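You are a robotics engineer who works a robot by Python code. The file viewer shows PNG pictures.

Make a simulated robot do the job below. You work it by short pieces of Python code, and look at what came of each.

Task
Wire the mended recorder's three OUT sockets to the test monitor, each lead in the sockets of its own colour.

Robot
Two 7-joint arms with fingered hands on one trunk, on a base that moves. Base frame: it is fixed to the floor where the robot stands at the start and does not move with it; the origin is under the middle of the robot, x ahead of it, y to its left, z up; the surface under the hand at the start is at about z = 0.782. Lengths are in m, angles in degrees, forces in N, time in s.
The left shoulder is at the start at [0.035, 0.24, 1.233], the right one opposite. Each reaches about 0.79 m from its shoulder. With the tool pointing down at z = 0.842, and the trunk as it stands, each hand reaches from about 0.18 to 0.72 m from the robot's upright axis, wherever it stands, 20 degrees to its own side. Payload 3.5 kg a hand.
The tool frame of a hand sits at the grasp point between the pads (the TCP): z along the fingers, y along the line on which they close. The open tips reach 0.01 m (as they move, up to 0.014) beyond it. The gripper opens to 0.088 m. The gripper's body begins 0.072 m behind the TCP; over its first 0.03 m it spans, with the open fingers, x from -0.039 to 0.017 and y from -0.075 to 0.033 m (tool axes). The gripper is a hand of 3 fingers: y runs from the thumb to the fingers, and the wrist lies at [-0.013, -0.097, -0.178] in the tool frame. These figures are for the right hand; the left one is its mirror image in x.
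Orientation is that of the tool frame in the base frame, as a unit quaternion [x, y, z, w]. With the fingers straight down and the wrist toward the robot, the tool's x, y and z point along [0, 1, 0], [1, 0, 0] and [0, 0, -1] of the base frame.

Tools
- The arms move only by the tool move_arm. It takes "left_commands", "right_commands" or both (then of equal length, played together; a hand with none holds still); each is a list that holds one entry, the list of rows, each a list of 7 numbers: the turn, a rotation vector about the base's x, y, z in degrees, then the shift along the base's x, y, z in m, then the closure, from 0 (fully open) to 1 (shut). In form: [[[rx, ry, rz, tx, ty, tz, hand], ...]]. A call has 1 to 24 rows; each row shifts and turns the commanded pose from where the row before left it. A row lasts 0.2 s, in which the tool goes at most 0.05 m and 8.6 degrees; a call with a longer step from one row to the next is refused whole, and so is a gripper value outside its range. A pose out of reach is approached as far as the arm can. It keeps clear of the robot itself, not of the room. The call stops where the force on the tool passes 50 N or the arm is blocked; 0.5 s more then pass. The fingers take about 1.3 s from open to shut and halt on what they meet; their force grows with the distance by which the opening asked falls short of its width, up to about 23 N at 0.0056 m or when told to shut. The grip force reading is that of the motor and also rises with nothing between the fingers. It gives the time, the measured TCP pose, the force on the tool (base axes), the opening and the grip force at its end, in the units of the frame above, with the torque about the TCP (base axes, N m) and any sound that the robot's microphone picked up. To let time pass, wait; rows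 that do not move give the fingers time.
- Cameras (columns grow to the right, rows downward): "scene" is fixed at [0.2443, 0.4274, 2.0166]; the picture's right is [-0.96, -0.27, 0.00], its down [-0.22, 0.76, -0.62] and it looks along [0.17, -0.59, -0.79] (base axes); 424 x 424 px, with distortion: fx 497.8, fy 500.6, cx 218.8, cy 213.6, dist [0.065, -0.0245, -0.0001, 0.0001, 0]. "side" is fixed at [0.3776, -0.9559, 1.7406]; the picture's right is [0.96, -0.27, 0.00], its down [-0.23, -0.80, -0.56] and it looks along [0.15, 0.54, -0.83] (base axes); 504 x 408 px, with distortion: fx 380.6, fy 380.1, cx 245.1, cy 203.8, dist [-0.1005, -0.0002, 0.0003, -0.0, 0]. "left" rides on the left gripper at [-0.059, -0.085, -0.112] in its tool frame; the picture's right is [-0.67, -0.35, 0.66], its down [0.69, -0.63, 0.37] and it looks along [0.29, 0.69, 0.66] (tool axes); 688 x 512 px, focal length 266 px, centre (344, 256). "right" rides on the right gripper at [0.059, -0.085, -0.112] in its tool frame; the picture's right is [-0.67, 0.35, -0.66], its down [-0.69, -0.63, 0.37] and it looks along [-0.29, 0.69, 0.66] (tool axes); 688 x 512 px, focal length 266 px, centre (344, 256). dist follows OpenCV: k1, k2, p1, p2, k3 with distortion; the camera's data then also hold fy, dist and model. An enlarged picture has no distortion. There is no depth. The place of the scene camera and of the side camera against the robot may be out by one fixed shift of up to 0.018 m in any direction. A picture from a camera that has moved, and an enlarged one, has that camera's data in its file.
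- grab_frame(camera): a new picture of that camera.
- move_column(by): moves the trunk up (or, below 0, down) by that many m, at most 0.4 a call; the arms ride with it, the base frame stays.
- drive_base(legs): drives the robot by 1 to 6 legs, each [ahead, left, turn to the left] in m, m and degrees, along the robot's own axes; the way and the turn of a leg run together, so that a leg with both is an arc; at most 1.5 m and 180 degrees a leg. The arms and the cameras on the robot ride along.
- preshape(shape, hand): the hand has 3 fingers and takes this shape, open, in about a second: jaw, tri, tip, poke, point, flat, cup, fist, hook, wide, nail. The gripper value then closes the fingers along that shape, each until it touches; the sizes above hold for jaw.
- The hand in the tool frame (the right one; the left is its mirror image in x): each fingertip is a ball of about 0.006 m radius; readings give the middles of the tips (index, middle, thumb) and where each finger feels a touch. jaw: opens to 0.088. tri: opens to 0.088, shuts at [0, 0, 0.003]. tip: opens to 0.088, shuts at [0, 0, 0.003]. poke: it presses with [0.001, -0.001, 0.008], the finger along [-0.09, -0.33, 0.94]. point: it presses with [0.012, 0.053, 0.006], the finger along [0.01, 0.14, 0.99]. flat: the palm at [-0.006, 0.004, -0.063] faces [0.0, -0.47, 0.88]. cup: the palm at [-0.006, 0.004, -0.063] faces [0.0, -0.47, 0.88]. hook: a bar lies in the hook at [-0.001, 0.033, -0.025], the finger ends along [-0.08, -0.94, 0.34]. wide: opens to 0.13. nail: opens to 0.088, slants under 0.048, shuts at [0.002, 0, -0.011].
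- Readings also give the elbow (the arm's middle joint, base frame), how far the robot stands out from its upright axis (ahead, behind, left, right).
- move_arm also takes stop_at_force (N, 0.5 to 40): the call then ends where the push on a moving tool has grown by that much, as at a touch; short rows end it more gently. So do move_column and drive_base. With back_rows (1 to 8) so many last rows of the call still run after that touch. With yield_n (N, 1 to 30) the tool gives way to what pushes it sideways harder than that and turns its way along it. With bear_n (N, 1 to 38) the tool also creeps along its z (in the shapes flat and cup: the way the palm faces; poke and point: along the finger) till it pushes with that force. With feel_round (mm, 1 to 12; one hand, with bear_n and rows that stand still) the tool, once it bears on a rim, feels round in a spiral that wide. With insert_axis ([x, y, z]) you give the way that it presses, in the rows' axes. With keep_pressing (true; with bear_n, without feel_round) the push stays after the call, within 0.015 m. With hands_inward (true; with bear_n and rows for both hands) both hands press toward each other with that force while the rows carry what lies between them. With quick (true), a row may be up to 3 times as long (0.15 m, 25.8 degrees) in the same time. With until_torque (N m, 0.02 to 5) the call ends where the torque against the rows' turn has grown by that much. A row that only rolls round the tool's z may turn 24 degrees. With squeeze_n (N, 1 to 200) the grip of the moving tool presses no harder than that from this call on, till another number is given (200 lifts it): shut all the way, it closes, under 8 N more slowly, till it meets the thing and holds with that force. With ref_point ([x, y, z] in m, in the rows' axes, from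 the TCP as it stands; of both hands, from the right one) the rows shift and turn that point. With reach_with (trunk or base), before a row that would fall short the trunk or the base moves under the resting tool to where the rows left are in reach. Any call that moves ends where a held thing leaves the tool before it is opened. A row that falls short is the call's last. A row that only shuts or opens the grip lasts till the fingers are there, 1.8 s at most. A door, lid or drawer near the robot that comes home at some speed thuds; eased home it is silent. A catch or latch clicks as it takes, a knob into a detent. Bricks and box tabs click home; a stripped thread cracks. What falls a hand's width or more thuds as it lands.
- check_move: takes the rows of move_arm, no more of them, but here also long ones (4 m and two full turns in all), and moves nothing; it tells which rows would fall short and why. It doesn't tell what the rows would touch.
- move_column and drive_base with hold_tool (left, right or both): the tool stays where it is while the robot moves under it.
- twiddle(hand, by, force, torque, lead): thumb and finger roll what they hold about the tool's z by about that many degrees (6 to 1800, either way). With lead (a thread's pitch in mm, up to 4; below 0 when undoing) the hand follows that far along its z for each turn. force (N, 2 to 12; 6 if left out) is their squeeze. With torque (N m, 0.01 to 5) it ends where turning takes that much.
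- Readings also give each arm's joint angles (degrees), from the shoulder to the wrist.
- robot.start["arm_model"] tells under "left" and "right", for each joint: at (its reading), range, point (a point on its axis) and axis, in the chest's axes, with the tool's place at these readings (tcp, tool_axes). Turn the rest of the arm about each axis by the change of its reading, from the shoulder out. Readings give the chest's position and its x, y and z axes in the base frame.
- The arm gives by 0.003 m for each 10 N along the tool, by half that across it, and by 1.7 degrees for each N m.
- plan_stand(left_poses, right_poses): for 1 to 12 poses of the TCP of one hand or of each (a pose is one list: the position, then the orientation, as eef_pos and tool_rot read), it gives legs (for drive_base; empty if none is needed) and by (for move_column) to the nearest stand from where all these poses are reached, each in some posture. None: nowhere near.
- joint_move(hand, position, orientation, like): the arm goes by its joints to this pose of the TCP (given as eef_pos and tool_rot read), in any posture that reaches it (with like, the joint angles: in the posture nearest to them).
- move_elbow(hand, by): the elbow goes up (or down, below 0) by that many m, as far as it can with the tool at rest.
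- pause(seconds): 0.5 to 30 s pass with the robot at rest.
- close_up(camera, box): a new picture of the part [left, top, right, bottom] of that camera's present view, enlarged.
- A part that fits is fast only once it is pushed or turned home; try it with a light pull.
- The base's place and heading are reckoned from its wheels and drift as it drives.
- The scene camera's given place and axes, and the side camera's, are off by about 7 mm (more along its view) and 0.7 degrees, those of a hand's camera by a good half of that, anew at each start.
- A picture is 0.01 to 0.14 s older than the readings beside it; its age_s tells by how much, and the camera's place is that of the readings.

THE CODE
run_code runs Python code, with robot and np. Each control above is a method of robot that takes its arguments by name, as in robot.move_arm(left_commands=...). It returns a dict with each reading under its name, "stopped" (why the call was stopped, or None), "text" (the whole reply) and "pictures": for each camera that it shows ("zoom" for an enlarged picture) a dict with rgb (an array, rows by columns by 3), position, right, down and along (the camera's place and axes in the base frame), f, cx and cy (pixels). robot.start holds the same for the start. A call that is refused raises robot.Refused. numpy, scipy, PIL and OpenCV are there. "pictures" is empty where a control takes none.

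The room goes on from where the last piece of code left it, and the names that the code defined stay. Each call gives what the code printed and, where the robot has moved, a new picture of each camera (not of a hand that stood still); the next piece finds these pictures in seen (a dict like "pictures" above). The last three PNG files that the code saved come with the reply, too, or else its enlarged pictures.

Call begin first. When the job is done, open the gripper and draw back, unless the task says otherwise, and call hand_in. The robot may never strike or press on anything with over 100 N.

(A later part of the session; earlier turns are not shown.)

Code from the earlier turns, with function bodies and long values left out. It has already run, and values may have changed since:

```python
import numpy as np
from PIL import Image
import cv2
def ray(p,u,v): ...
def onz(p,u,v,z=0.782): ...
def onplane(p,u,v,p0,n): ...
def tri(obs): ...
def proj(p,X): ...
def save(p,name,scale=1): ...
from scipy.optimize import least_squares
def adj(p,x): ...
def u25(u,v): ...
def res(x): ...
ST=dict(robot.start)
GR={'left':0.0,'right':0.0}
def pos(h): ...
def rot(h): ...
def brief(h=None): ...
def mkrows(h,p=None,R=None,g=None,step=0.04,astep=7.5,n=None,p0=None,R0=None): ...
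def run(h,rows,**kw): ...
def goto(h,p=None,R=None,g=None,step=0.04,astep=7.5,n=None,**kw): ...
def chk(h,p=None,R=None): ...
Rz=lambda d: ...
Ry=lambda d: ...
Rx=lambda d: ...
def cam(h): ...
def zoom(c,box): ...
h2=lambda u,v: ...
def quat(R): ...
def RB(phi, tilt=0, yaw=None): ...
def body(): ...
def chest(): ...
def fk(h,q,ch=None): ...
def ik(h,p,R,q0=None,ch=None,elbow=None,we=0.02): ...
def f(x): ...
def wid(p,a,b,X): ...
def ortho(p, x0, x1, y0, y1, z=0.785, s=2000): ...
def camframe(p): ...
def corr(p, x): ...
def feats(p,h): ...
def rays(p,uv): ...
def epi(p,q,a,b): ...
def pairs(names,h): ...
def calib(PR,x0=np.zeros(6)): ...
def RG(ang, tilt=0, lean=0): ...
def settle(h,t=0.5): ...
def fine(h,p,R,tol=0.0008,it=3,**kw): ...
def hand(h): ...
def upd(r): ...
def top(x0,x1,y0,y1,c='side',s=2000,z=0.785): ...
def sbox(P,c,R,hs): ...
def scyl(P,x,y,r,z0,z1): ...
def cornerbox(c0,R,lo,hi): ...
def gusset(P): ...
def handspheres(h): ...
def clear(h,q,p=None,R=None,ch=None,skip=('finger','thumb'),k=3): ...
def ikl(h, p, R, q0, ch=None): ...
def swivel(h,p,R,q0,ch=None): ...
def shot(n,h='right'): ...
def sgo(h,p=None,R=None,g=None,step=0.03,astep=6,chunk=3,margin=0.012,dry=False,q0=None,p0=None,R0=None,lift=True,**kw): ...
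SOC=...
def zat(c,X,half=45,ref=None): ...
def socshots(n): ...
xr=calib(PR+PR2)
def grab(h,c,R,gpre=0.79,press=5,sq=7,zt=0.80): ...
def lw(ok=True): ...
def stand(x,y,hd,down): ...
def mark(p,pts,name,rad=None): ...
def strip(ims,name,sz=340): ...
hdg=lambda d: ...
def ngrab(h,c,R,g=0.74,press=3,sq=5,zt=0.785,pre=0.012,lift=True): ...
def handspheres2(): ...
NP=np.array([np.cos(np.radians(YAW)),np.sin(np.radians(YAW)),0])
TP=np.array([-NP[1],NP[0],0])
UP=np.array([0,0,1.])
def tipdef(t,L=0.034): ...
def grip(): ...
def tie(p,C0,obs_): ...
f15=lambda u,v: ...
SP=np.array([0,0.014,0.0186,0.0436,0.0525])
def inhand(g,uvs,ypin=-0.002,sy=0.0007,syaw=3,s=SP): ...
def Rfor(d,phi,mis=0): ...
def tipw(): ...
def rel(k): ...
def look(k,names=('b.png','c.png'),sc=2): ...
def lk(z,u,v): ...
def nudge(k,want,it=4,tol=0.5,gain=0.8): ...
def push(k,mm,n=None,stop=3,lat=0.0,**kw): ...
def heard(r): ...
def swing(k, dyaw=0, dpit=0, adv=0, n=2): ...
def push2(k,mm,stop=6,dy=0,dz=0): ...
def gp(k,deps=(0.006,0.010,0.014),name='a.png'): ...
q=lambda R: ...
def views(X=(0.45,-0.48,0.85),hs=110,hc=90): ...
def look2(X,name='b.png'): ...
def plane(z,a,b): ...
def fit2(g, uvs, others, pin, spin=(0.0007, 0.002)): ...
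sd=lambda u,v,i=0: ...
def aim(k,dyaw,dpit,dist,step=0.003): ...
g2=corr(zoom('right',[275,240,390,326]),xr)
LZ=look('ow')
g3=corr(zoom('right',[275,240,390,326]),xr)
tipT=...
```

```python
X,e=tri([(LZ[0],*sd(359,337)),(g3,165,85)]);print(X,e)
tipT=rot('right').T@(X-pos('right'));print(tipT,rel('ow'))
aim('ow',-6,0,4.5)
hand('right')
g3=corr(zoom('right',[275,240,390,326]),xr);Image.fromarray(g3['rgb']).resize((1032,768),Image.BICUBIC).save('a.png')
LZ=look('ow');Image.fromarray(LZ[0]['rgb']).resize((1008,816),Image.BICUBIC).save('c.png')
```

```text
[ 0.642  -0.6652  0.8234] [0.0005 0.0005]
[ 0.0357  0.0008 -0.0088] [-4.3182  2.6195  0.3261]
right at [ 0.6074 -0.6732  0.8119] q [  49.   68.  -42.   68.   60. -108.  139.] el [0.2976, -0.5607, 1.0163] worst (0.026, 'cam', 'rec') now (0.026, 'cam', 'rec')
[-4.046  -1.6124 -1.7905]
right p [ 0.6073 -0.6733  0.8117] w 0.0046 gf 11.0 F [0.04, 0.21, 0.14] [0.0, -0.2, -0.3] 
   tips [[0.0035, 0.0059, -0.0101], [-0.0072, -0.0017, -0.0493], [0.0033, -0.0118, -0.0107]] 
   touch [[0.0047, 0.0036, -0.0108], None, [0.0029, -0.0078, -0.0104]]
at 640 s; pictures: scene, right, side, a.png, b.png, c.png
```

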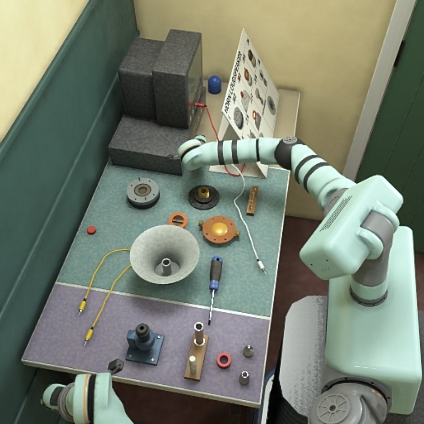

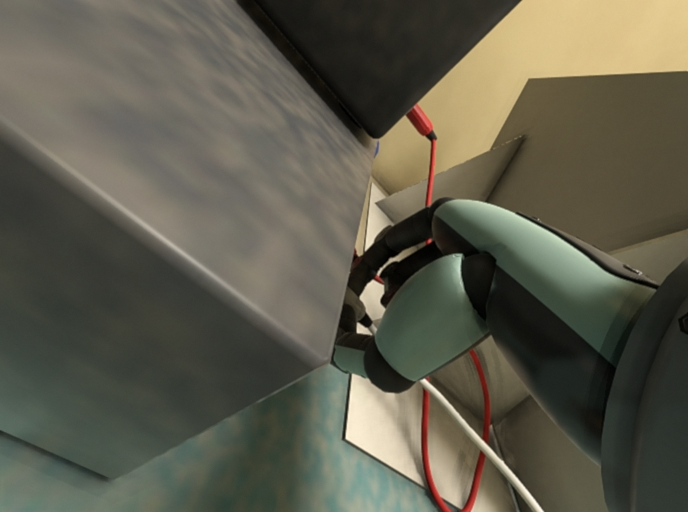

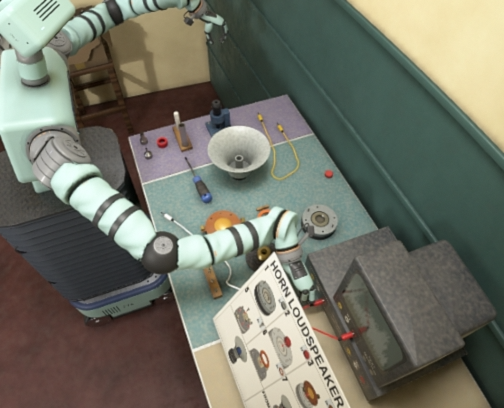

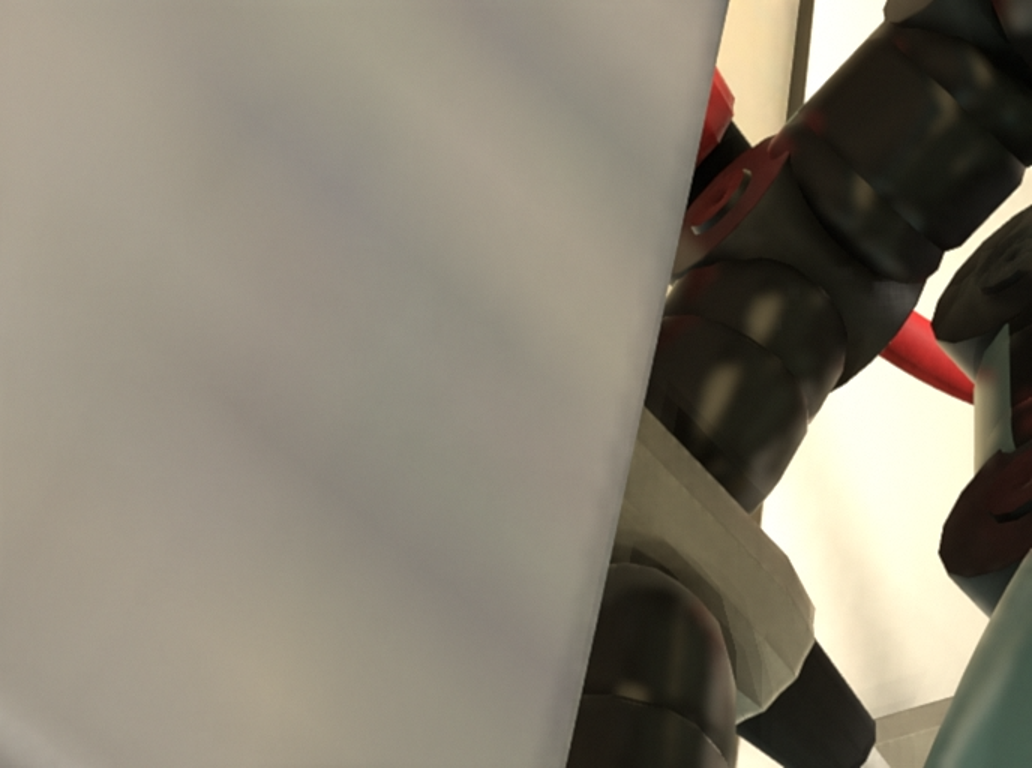

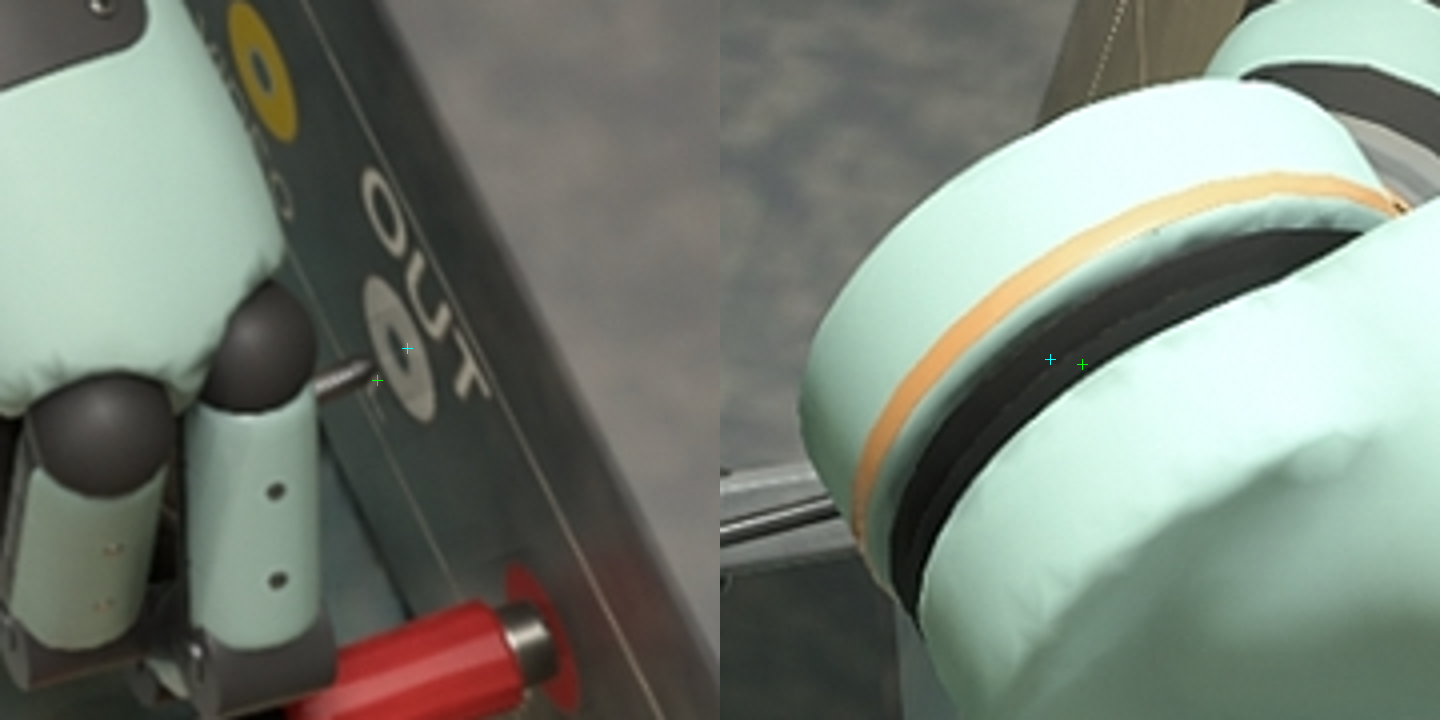

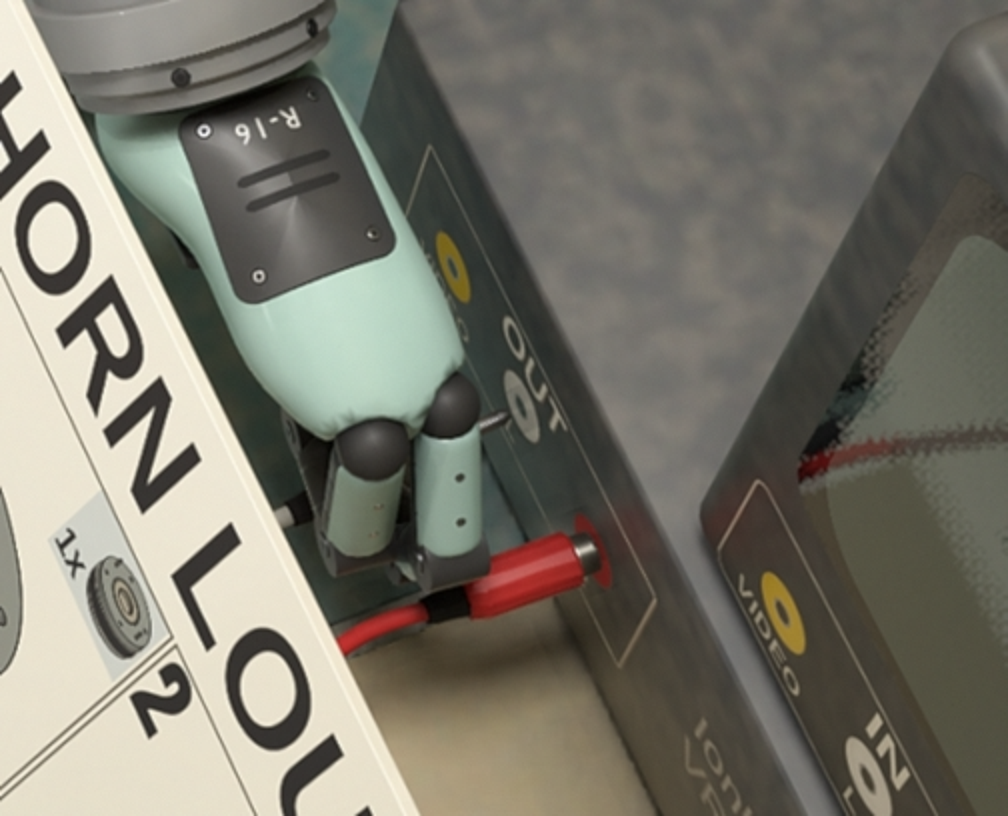

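```python
tipT=tipT+rot('right').T@(0.00115*TP+0.00075*UP);print(rel('ow'))
r=push2('ow',2.0,stop=3,dy=0.2,dz=0.6)
r=push('ow',2.0,stop=2.5,lat=0.4)
r=push('ow',2.0,stop=2.5,lat=0.3)
hand('right');LZ=look('ow');Image.fromarray(LZ[0]['rgb']).resize((1008,816),Image.BICUBIC).save('c.png')
```

```text
[-4.046  -0.4624 -1.0405]
rel [-2.4  0.3  0.5] F [ 0.1 -0.  -0.3] M [-0.02, 0.03, 0.01] w 0.0046 []
rel [-0.4  0.7 -0.7] F [-0.3 -0.2 -0.1] w 0.0046 []
stopped: stopped in row 3 (right hand): the force on the tool changed by as much as was asked; the commanded pose now lies on the row's line, as far along as the tool got
rel [ 1.  -1.5  0.3] F [-4.  -1.2 -0.4] w 0.0047 []
right p [ 0.6124 -0.6739  0.813 ] w 0.0047 gf 11.0 F [-3.9, -1.45, -0.41] [-4.5, -1.8, -0.5] 
   tips [[0.0054, 0.0061, -0.0106], [-0.0072, -0.0017, -0.0493], [0.0033, -0.0118, -0.0107]] 
   touch [[0.0063, 0.0036, -0.0095], None, [0.0043, -0.0076, -0.0105]]
at 645 s; pictures: scene, right, side, b.png, c.png
```

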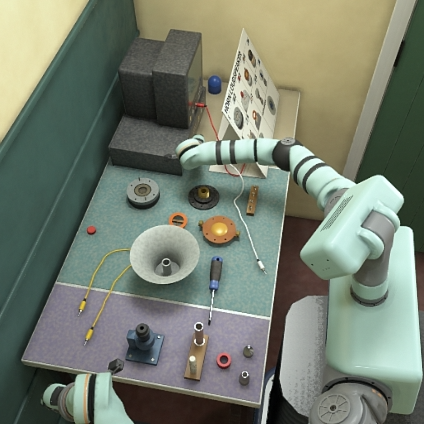

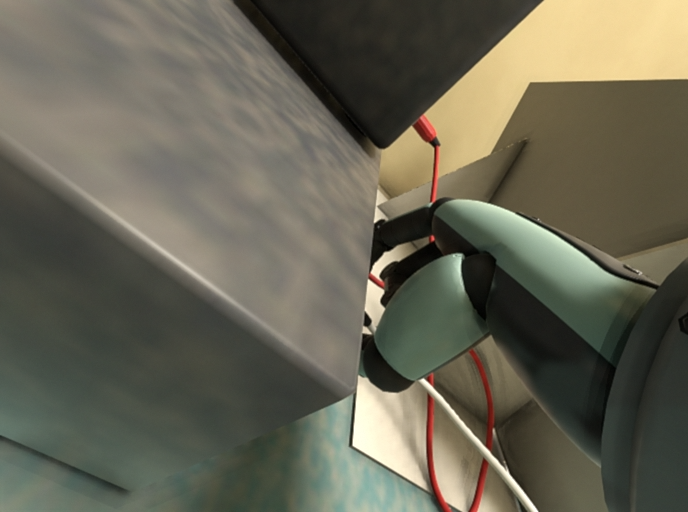

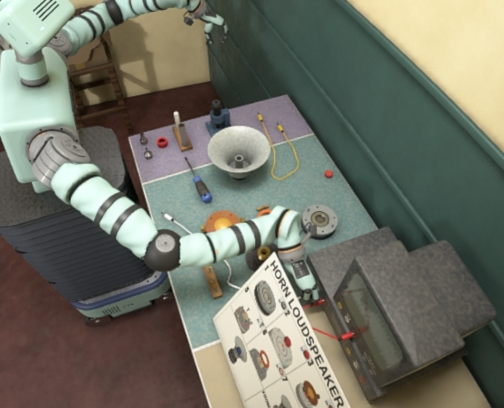

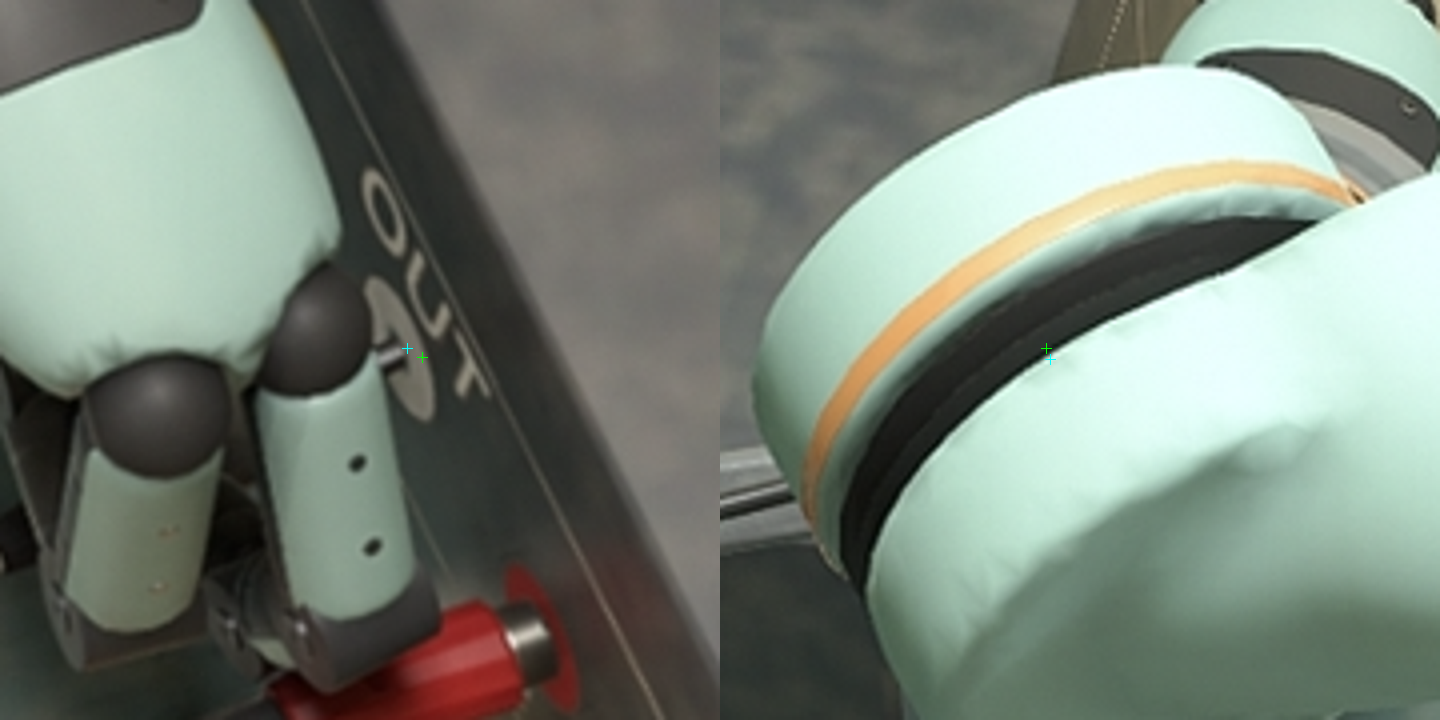

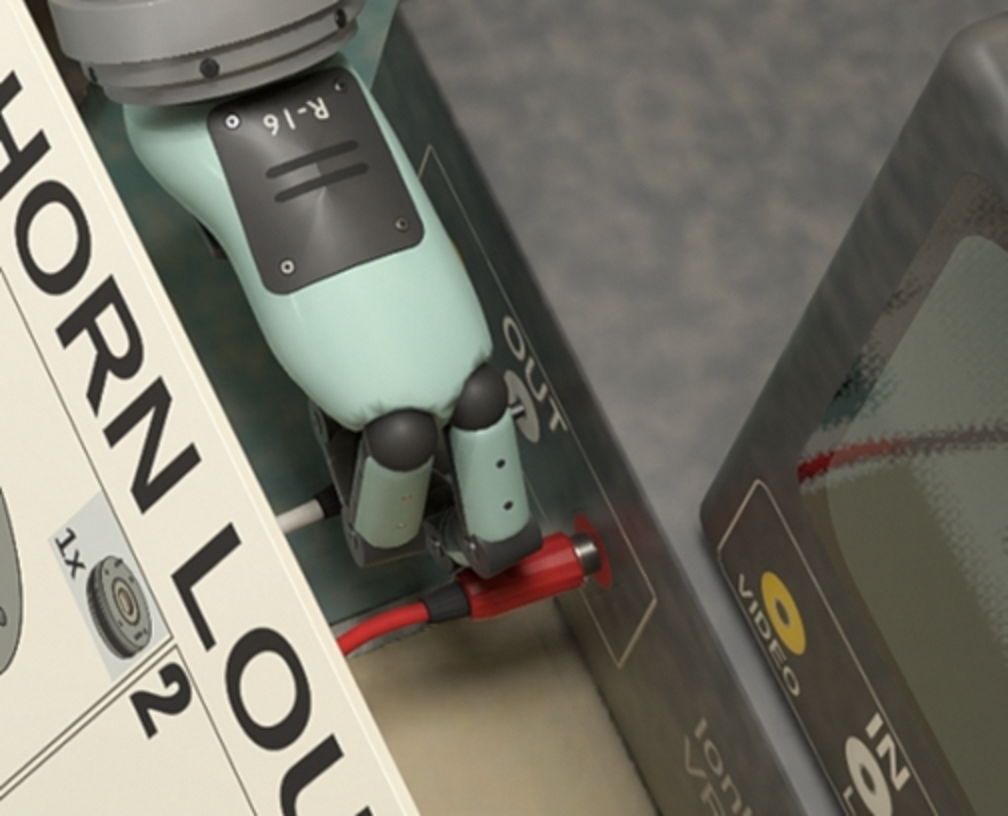

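```python
def bootoff(k,uv,dz=0.0):
    # uv in the side zoom (bias-corrected); solves depth and TP offset of boot for given z offset
    def f(x): return proj(LZ[0],SOC[k]+(x[0]/1000-0.0525)*NP+x[1]/1000*TP+dz/1000*UP)-np.array(uv)
    o=least_squares(f,[3,0]);return o.x.round(1)
c2=lambda u,v:(u/2-0.25+1.5,v/2-0.25)
for dz in (0,-3,-6): print(dz,bootoff('ow',c2(322,508),dz))
pinw=pos('right')+rot('right')@np.array([0.005,-0.002,-0.009]);d=pinw-SOC['ow'];print('pinch rel',np.array([d@NP,d@TP,d[2]])*1000)
g3=corr(zoom('right',[320,270,435,356]),xr);im=g3['rgb'].copy()
for dep,col in((0.002,(0,255,0)),(0.005,(0,255,255))):
    for kk in SP[3:]: cv2.drawMarker(im,tuple(int(round(t)) for t in proj(g3,SOC['ow']+(dep-kk)*NP)),col,0,10,1)
Image.fromarray(im).save('a.png')
```

```text
0 [ 2.4 -6.4]
-3 [ 3.2 -5.5]
-6 [ 4.  -4.6]
pinch rel [-29.6939   0.258   -1.8782]
at 645 s; pictures: a.png
```

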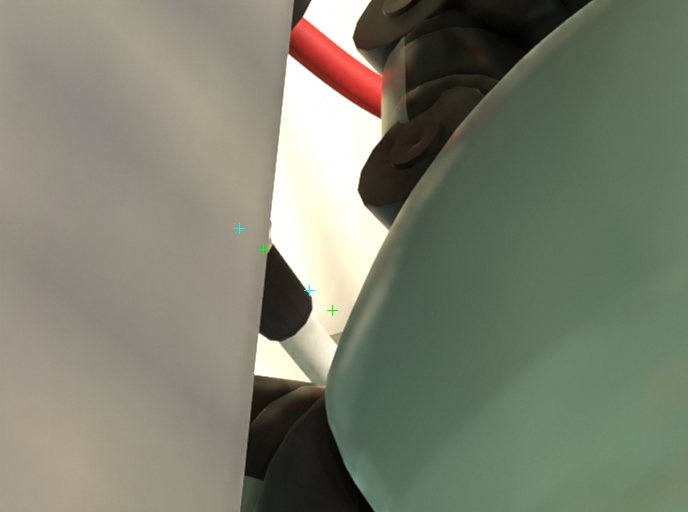

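```python
def bootrel(k,uv,g,uvh):
    X,e=tri([(LZ[0],*uv),(g,*uvh)]);d=X-SOC[k];o=np.array([d@NP+0.0525,d@TP,d[2]])*1000;print('boot: depth, TP, z',o.round(1),e);return o
bootrel('ow',c2(322,508),g3,(295,328))
# reference: the seated red plug's boot
X=SOC['or']+(0.014-0.0525)*NP;print(proj(LZ[0],X),c2(428,611))
```

```text
boot: depth, TP, z [ 2.3 -3.5 -5.7] [0.0021 0.0021]
[215.1248 305.6549] (215.25, 305.25)
at 645 s; pictures: none, as the robot has not moved
```

```python
r=push2('ow',0.4,stop=6,dy=1.3,dz=1.6)
r=push2('ow',0.4,stop=6,dy=1.3,dz=1.6)
r=push2('ow',1.0,stop=4)
hand('right')
def boots(k):
    global LZ,g3
    LZ=look(k);g3=corr(zoom('right',[320,270,435,356]),xr);im=g3['rgb'].copy()
    A=np.array(Image.fromarray(LZ[0]['rgb']).resize((1008,816),Image.BICUBIC))
    for dep,col in((0.002,(0,255,0)),(0.008,(0,255,255)),(0.014,(255,0,255))):
        X=SOC[k]+(dep-0.0525)*NP
        cv2.drawMarker(im,tuple(int(round(t)) for t in proj(g3,X)),col,0,10,1)
        cv2.drawMarker(A,tuple(int(round(t)) for t in (proj(LZ[0],X)-[1.5,0]+0.25)*2),col,0,10,1)
    Image.fromarray(im).save('a.png');Image.fromarray(A).save('b.png')
boots('ow')
```

```text
rel [ 1.9 -0.2  0.9] F [-3.7 -1.1 -0.2] M [0.02, -0.02, -0.04] w 0.0047 []
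rel [ 2.4 -0.4  3. ] F [-4.2 -1.5 -0.2] M [0.02, -0.06, -0.07] w 0.0047 []
rel [3.4 1.1 2.4] F [-2.7 -1.4 -0.5] M [-0.01, -0.01, -0.05] w 0.0047 []
right p [ 0.6146 -0.6711  0.8151] w 0.0047 gf 10.9 F [-2.57, -1.56, -0.5] [-3.0, -1.8, 0.4] 
   tips [[0.0062, 0.0067, -0.0109], [-0.0072, -0.0017, -0.0493], [0.0038, -0.0116, -0.0117]] 
   touch [[0.0062, 0.0043, -0.0099], None, [0.004, -0.0077, -0.0115]]
at 649 s; pictures: scene, side, a.png, b.png
```

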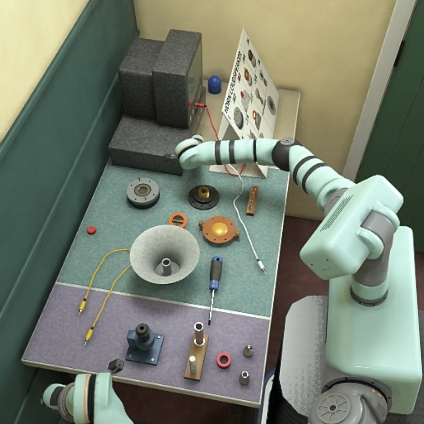

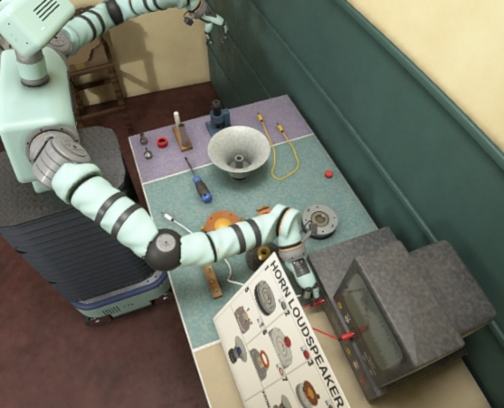

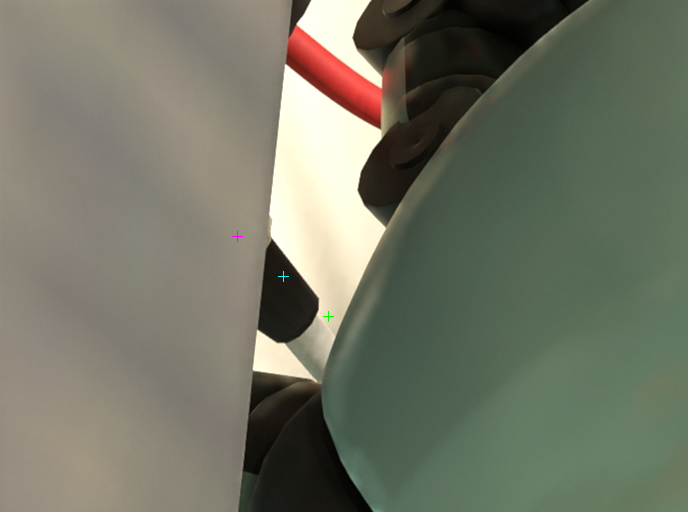

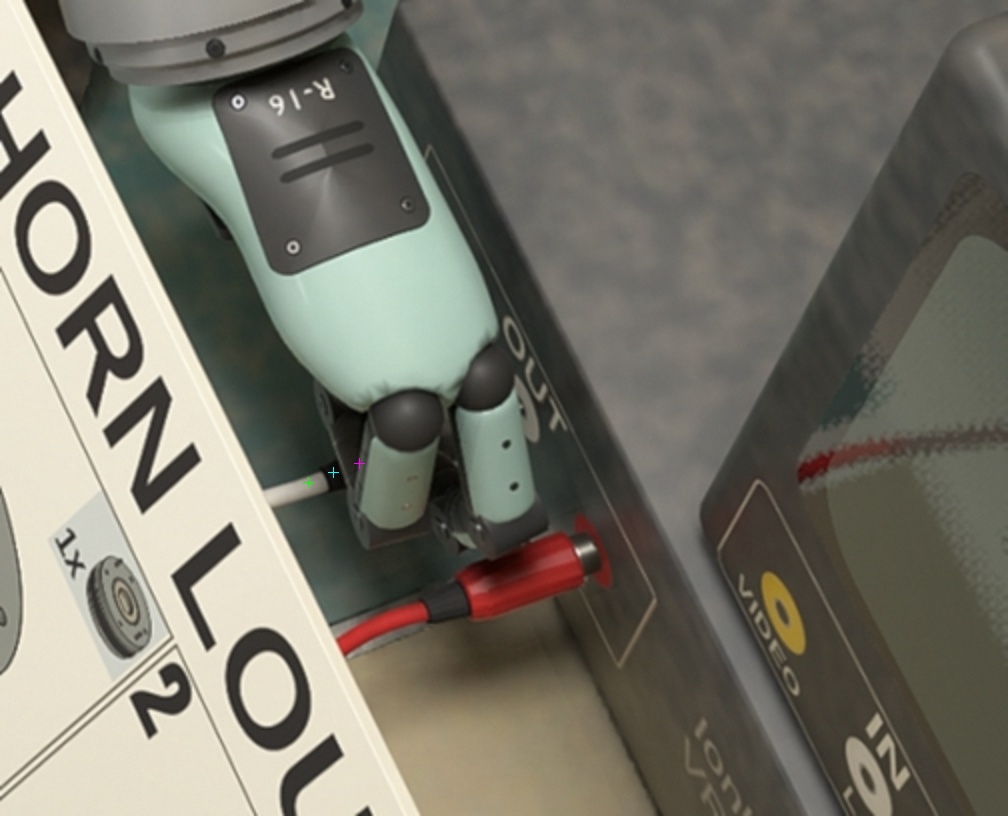

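```python
def pivot(k,dyaw=0,dpit=0,d=(0,0,0),n=3):
    rv=np.array(UP)*dyaw-np.array(TP)*dpit
    rp=rot('right')@np.array([0.004,-0.002,-0.010]);sh=(NP*d[0]+TP*d[1]+UP*d[2])/1000
    r=run('right',[[*(rv/n),*(sh/n),GR['right']]]*n,ref_point=[float(t) for t in rp],stop_at_force=6)
    settle('right');F=np.array(ST['right_mean force']);pw=pos('right')+rot('right')@np.array([0.004,-0.002,-0.010])-SOC[k]
    print('pinch',(np.array([pw@NP,pw@TP,pw[2]])*1000).round(1),'F',np.round([F@NP,F@TP,F[2]],1),'M',ST['right_moment'],'w',ST['right_width']);return r
pivot('ow',dyaw=4,dpit=4,d=(0.5,-0.3,0.6))
run('right',[[0,0,0,0,0,0,1.0]]*2,squeeze_n=16)
r=push2('ow',2.0,stop=5)
hand('right');boots('ow')
print(clear('right',np.array(ST['right_joint angles'],float),pos('right'),rot('right'),skip=()))
```

```text
pinch [-27.8   4.    2.3] F [-3.4 -1.6 -0.7] M [0.04, 0.02, -0.06] w 0.0046
rel [6.5 3.4 6.2] F [-3.8  0.5 -0.7] M [-0.02, -0.03, 0.04] w 0.0046 []
right p [ 0.6188 -0.671   0.8164] w 0.0046 gf 15.7 F [-3.79, 0.24, -0.73] [-3.5, 0.8, -1.0] 
   tips [[0.0034, 0.007, -0.0101], [-0.0072, -0.0017, -0.0493], [0.004, -0.0103, -0.012]] 
   touch [[0.0023, 0.0041, -0.0106], None, [0.0042, -0.0074, -0.011]]
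[(0.016, 'finger', 'rec'), (0.024, 'finger', 'mon'), (0.027, 'thumb', 'table')]
at 652 s; pictures: scene, right, side, a.png, b.png
```

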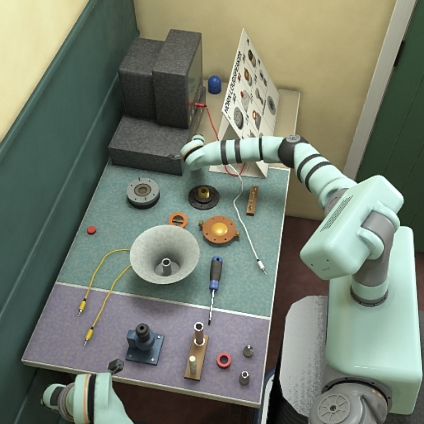

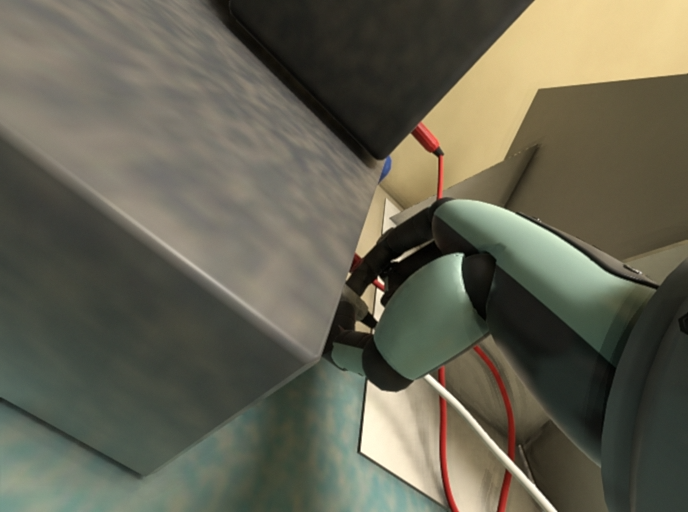

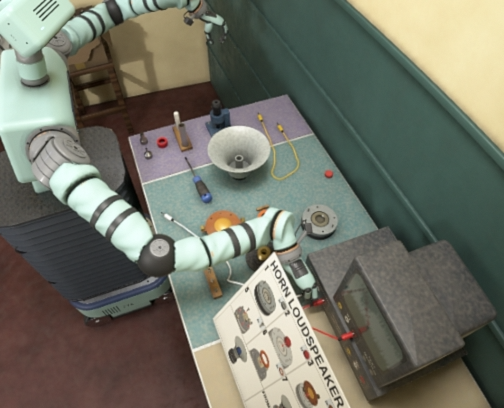

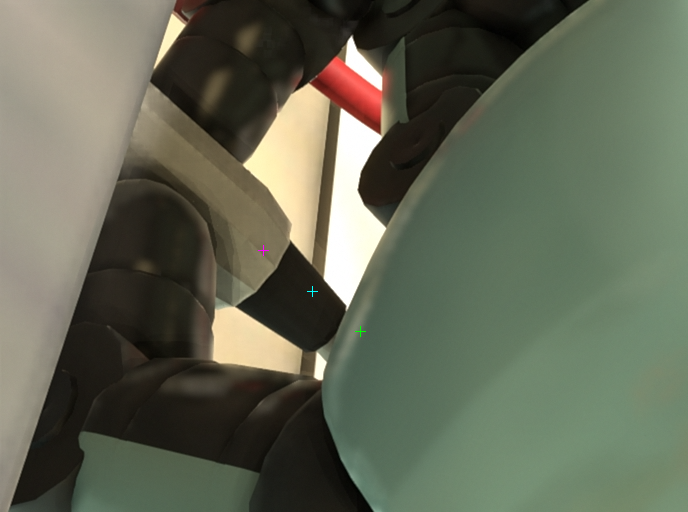

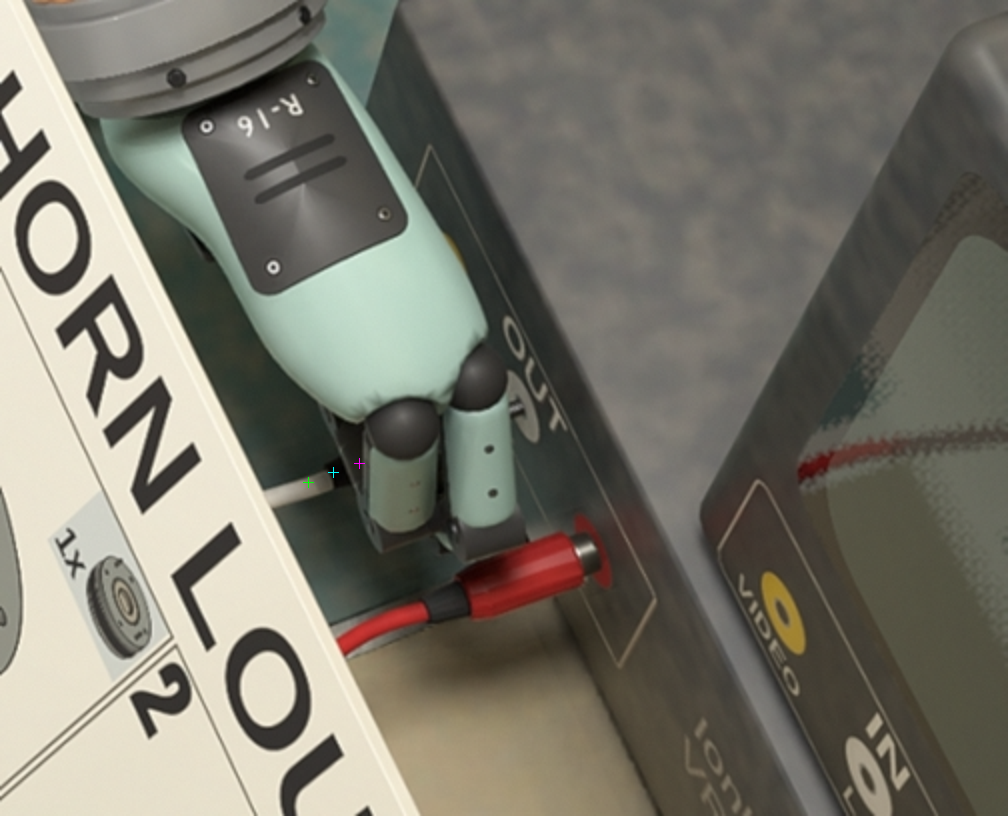

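```python
def home(k,n=7,fmax=16,mm=1.8):
    for i in range(n):
        F=np.array(ST['right_mean force'])
        r=push2(k,mm,stop=7,dy=float(np.clip(0.45*(F@TP),-1,1)),dz=float(np.clip(0.45*(F[2]+0.2),-1,1)))
        if heard(r): return True
        if r['stopped'] or -np.array(ST['right_mean force'])@NP>fmax: return False
    return False
run('right',[[0,0,0,0,0,0,1.0]]*2,squeeze_n=21);settle('right')
print(home('ow'))
hand('right');boots('ow')
```

```text
rel [7.3 4.  5.8] F [-5.5  0.  -0.4] M [-0.02, -0.02, 0.05] w 0.0045 []
rel [9.1 5.  5.7] F [-7.1 -0.9 -0.2] M [-0.01, -0.08, 0.01] w 0.0045 []
rel [10.   3.2  5.5] F [-8.8  0.  -0.2] M [-0.01, -0.08, 0.02] w 0.0045 []
rel [9.7 3.6 6. ] F [-11.    0.2   0. ] M [-0.02, -0.11, 0.07] w 0.0045 []
rel [11.9  2.5  6.6] F [-12.6   0.6  -1.2] M [0.02, -0.12, 0.06] w 0.0045 []
rel [12.6  3.5  6.8] F [-14.9   1.5  -1. ] M [-0.04, -0.15, 0.04] w 0.0045 []
rel [15.7  3.   6.1] F [-10.2  -1.6   0.4] M [0.02, -0.14, 0.05] w 0.005 ['heard: snapclock: 663.3']
True
right p [ 0.628  -0.6707  0.8163] w 0.005 gf 20.6 F [-10.05, -2.28, 0.42] [-9.6, -1.8, 0.5] 
   tips [[0.0024, 0.0076, -0.0107], [-0.0072, -0.0017, -0.0493], [0.0019, -0.0105, -0.0113]] 
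   touch [[0.0032, 0.0033, -0.0109], None, [0.0022, -0.0073, -0.012]]
at 663 s; pictures: scene, right, side, a.png, b.png
```

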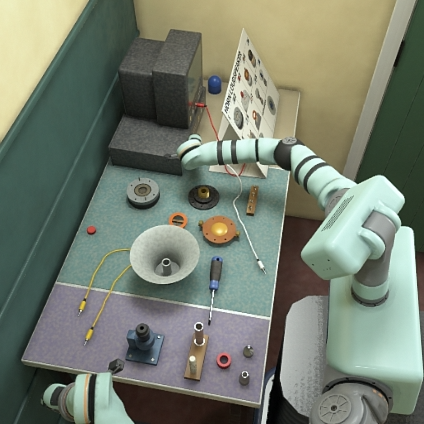

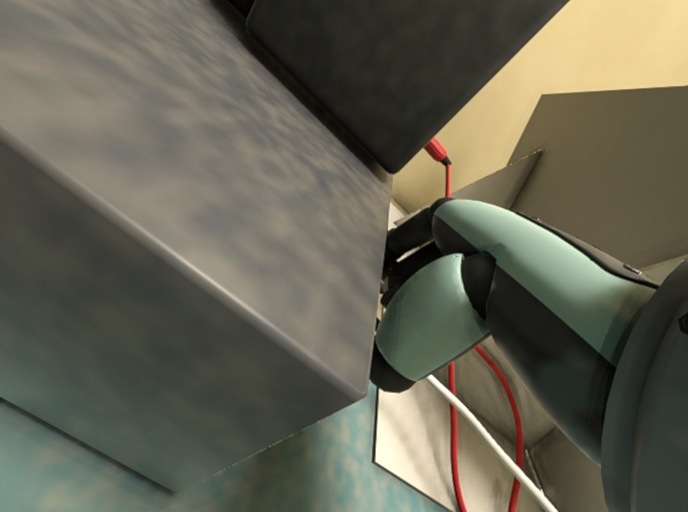

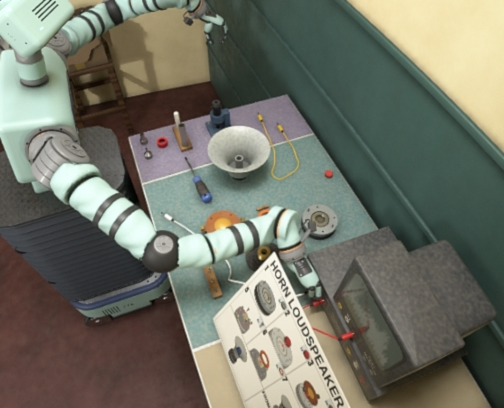

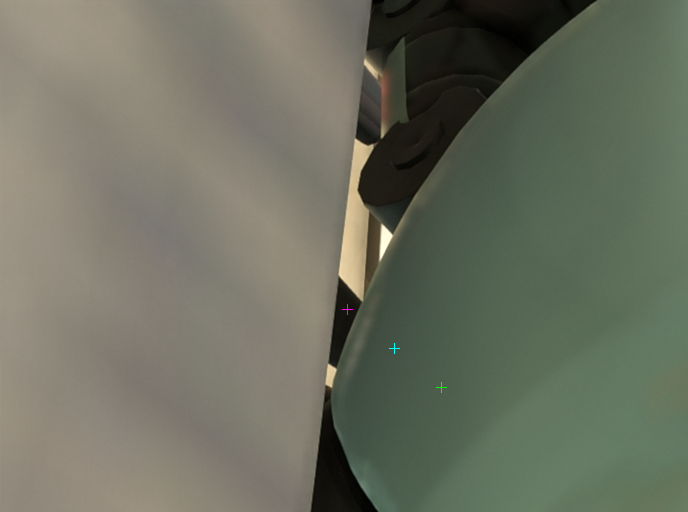

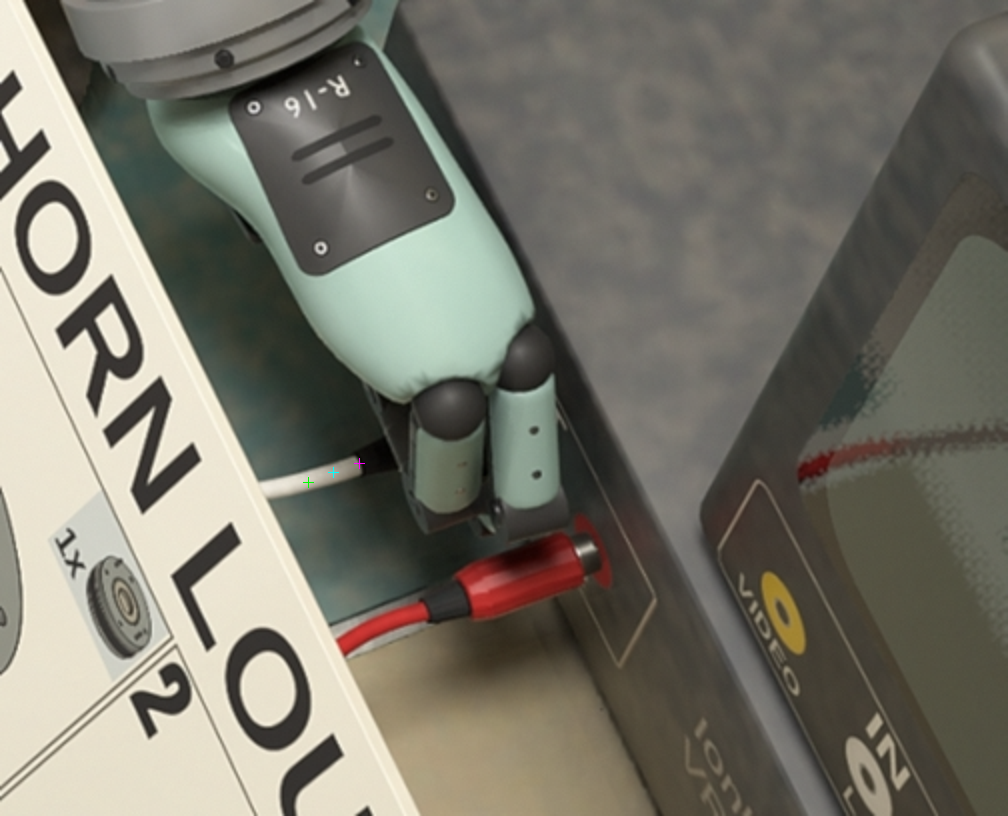

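```python
def release(k,back=0.028):
    r=push2(k,0.8,stop=6,dy=-0.5)
    for i in range(9):
        F=np.array(ST['right_mean force'])
        r=push2(k,-1.3 if F@NP>-6 else -2.0,stop=20,dy=float(np.clip(0.4*(F@TP),-1,1)))
        if np.array(ST['right_mean force'])@NP>0.8: break
    run('right',[[0,0,0,0,0,0,1.0]]*2,squeeze_n=8)
    run('right',[[0,0,0,0,0,0,0.76]]*4);hand('right')
    R0=rot('right');p0=pos('right')
    return sgo('right',p0-back*R0[:,2],R0,step=0.007,lift=False,margin=0.002,stop_at_force=4)
ok=release('ow')
R0=rot('right')
if ok: ok=sgo('right',[0.615,-0.61,0.92],R0,step=0.02,stop_at_force=5)
if ok: ok=sgo('right',[0.57,-0.50,0.97],RG(15),step=0.035)
LZ=look('ow',names=('a.png',));views()
```

```text
rel [16.   2.9  5.9] F [-11.8  -0.9   1.6] M [0.0, -0.13, 0.06] w 0.0049 []
rel [15.4  2.6  5.9] F [-9.   1.2  1.8] M [-0.01, -0.1, 0.08] w 0.0052 []
rel [16.5  3.   6. ] F [-5.  -0.6  0.1] M [0.03, -0.07, 0.04] w 0.0051 []
rel [15.6  3.2  6.6] F [-2.6 -0.4  0. ] M [-0.01, 0.0, 0.04] w 0.0051 []
rel [13.7  5.1  7.2] F [ 0.2 -0.3  0.3] M [0.01, 0.01, 0.04] w 0.0052 []
rel [13.2  5.1  7.1] F [ 5.4 -0.3  0.8] M [-0.01, 0.08, -0.02] w 0.005 []
right p [ 0.6249 -0.6704  0.815 ] w 0.0214 gf 0.0 F [1.16, -0.07, 0.29] [0.0, 0.4, 0.6] 
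   tips [[0.002, 0.0167, -0.0116], [-0.0069, -0.0033, -0.0405], [0.0018, -0.018, -0.0108]] 
   touch None
right at [ 0.6206 -0.6606  0.8411] q [  48.   71.  -39.   74.   59. -107.  139.] el [0.2887, -0.5687, 1.0249] worst (0.024, 'palm', 'rec') now (0.038, 'palm', 'rec')
right at [ 0.6134 -0.6127  0.9219] q [  52.   73.  -33.   86.   74. -130.  149.] el [0.2924, -0.5703, 1.0482] worst (0.051, 'palm', 'rec') now (0.06, 'palm', 'board')
right at [ 0.5687 -0.4977  0.9685] q [  68.   82.  -46.  102.  114. -143.  164.] el [0.2972, -0.573, 1.1151] worst (0.064, 'palm', 'board') now (0.114, 'palm', 'board')
at 682 s; pictures: scene, right, side, a.png, b.png
```

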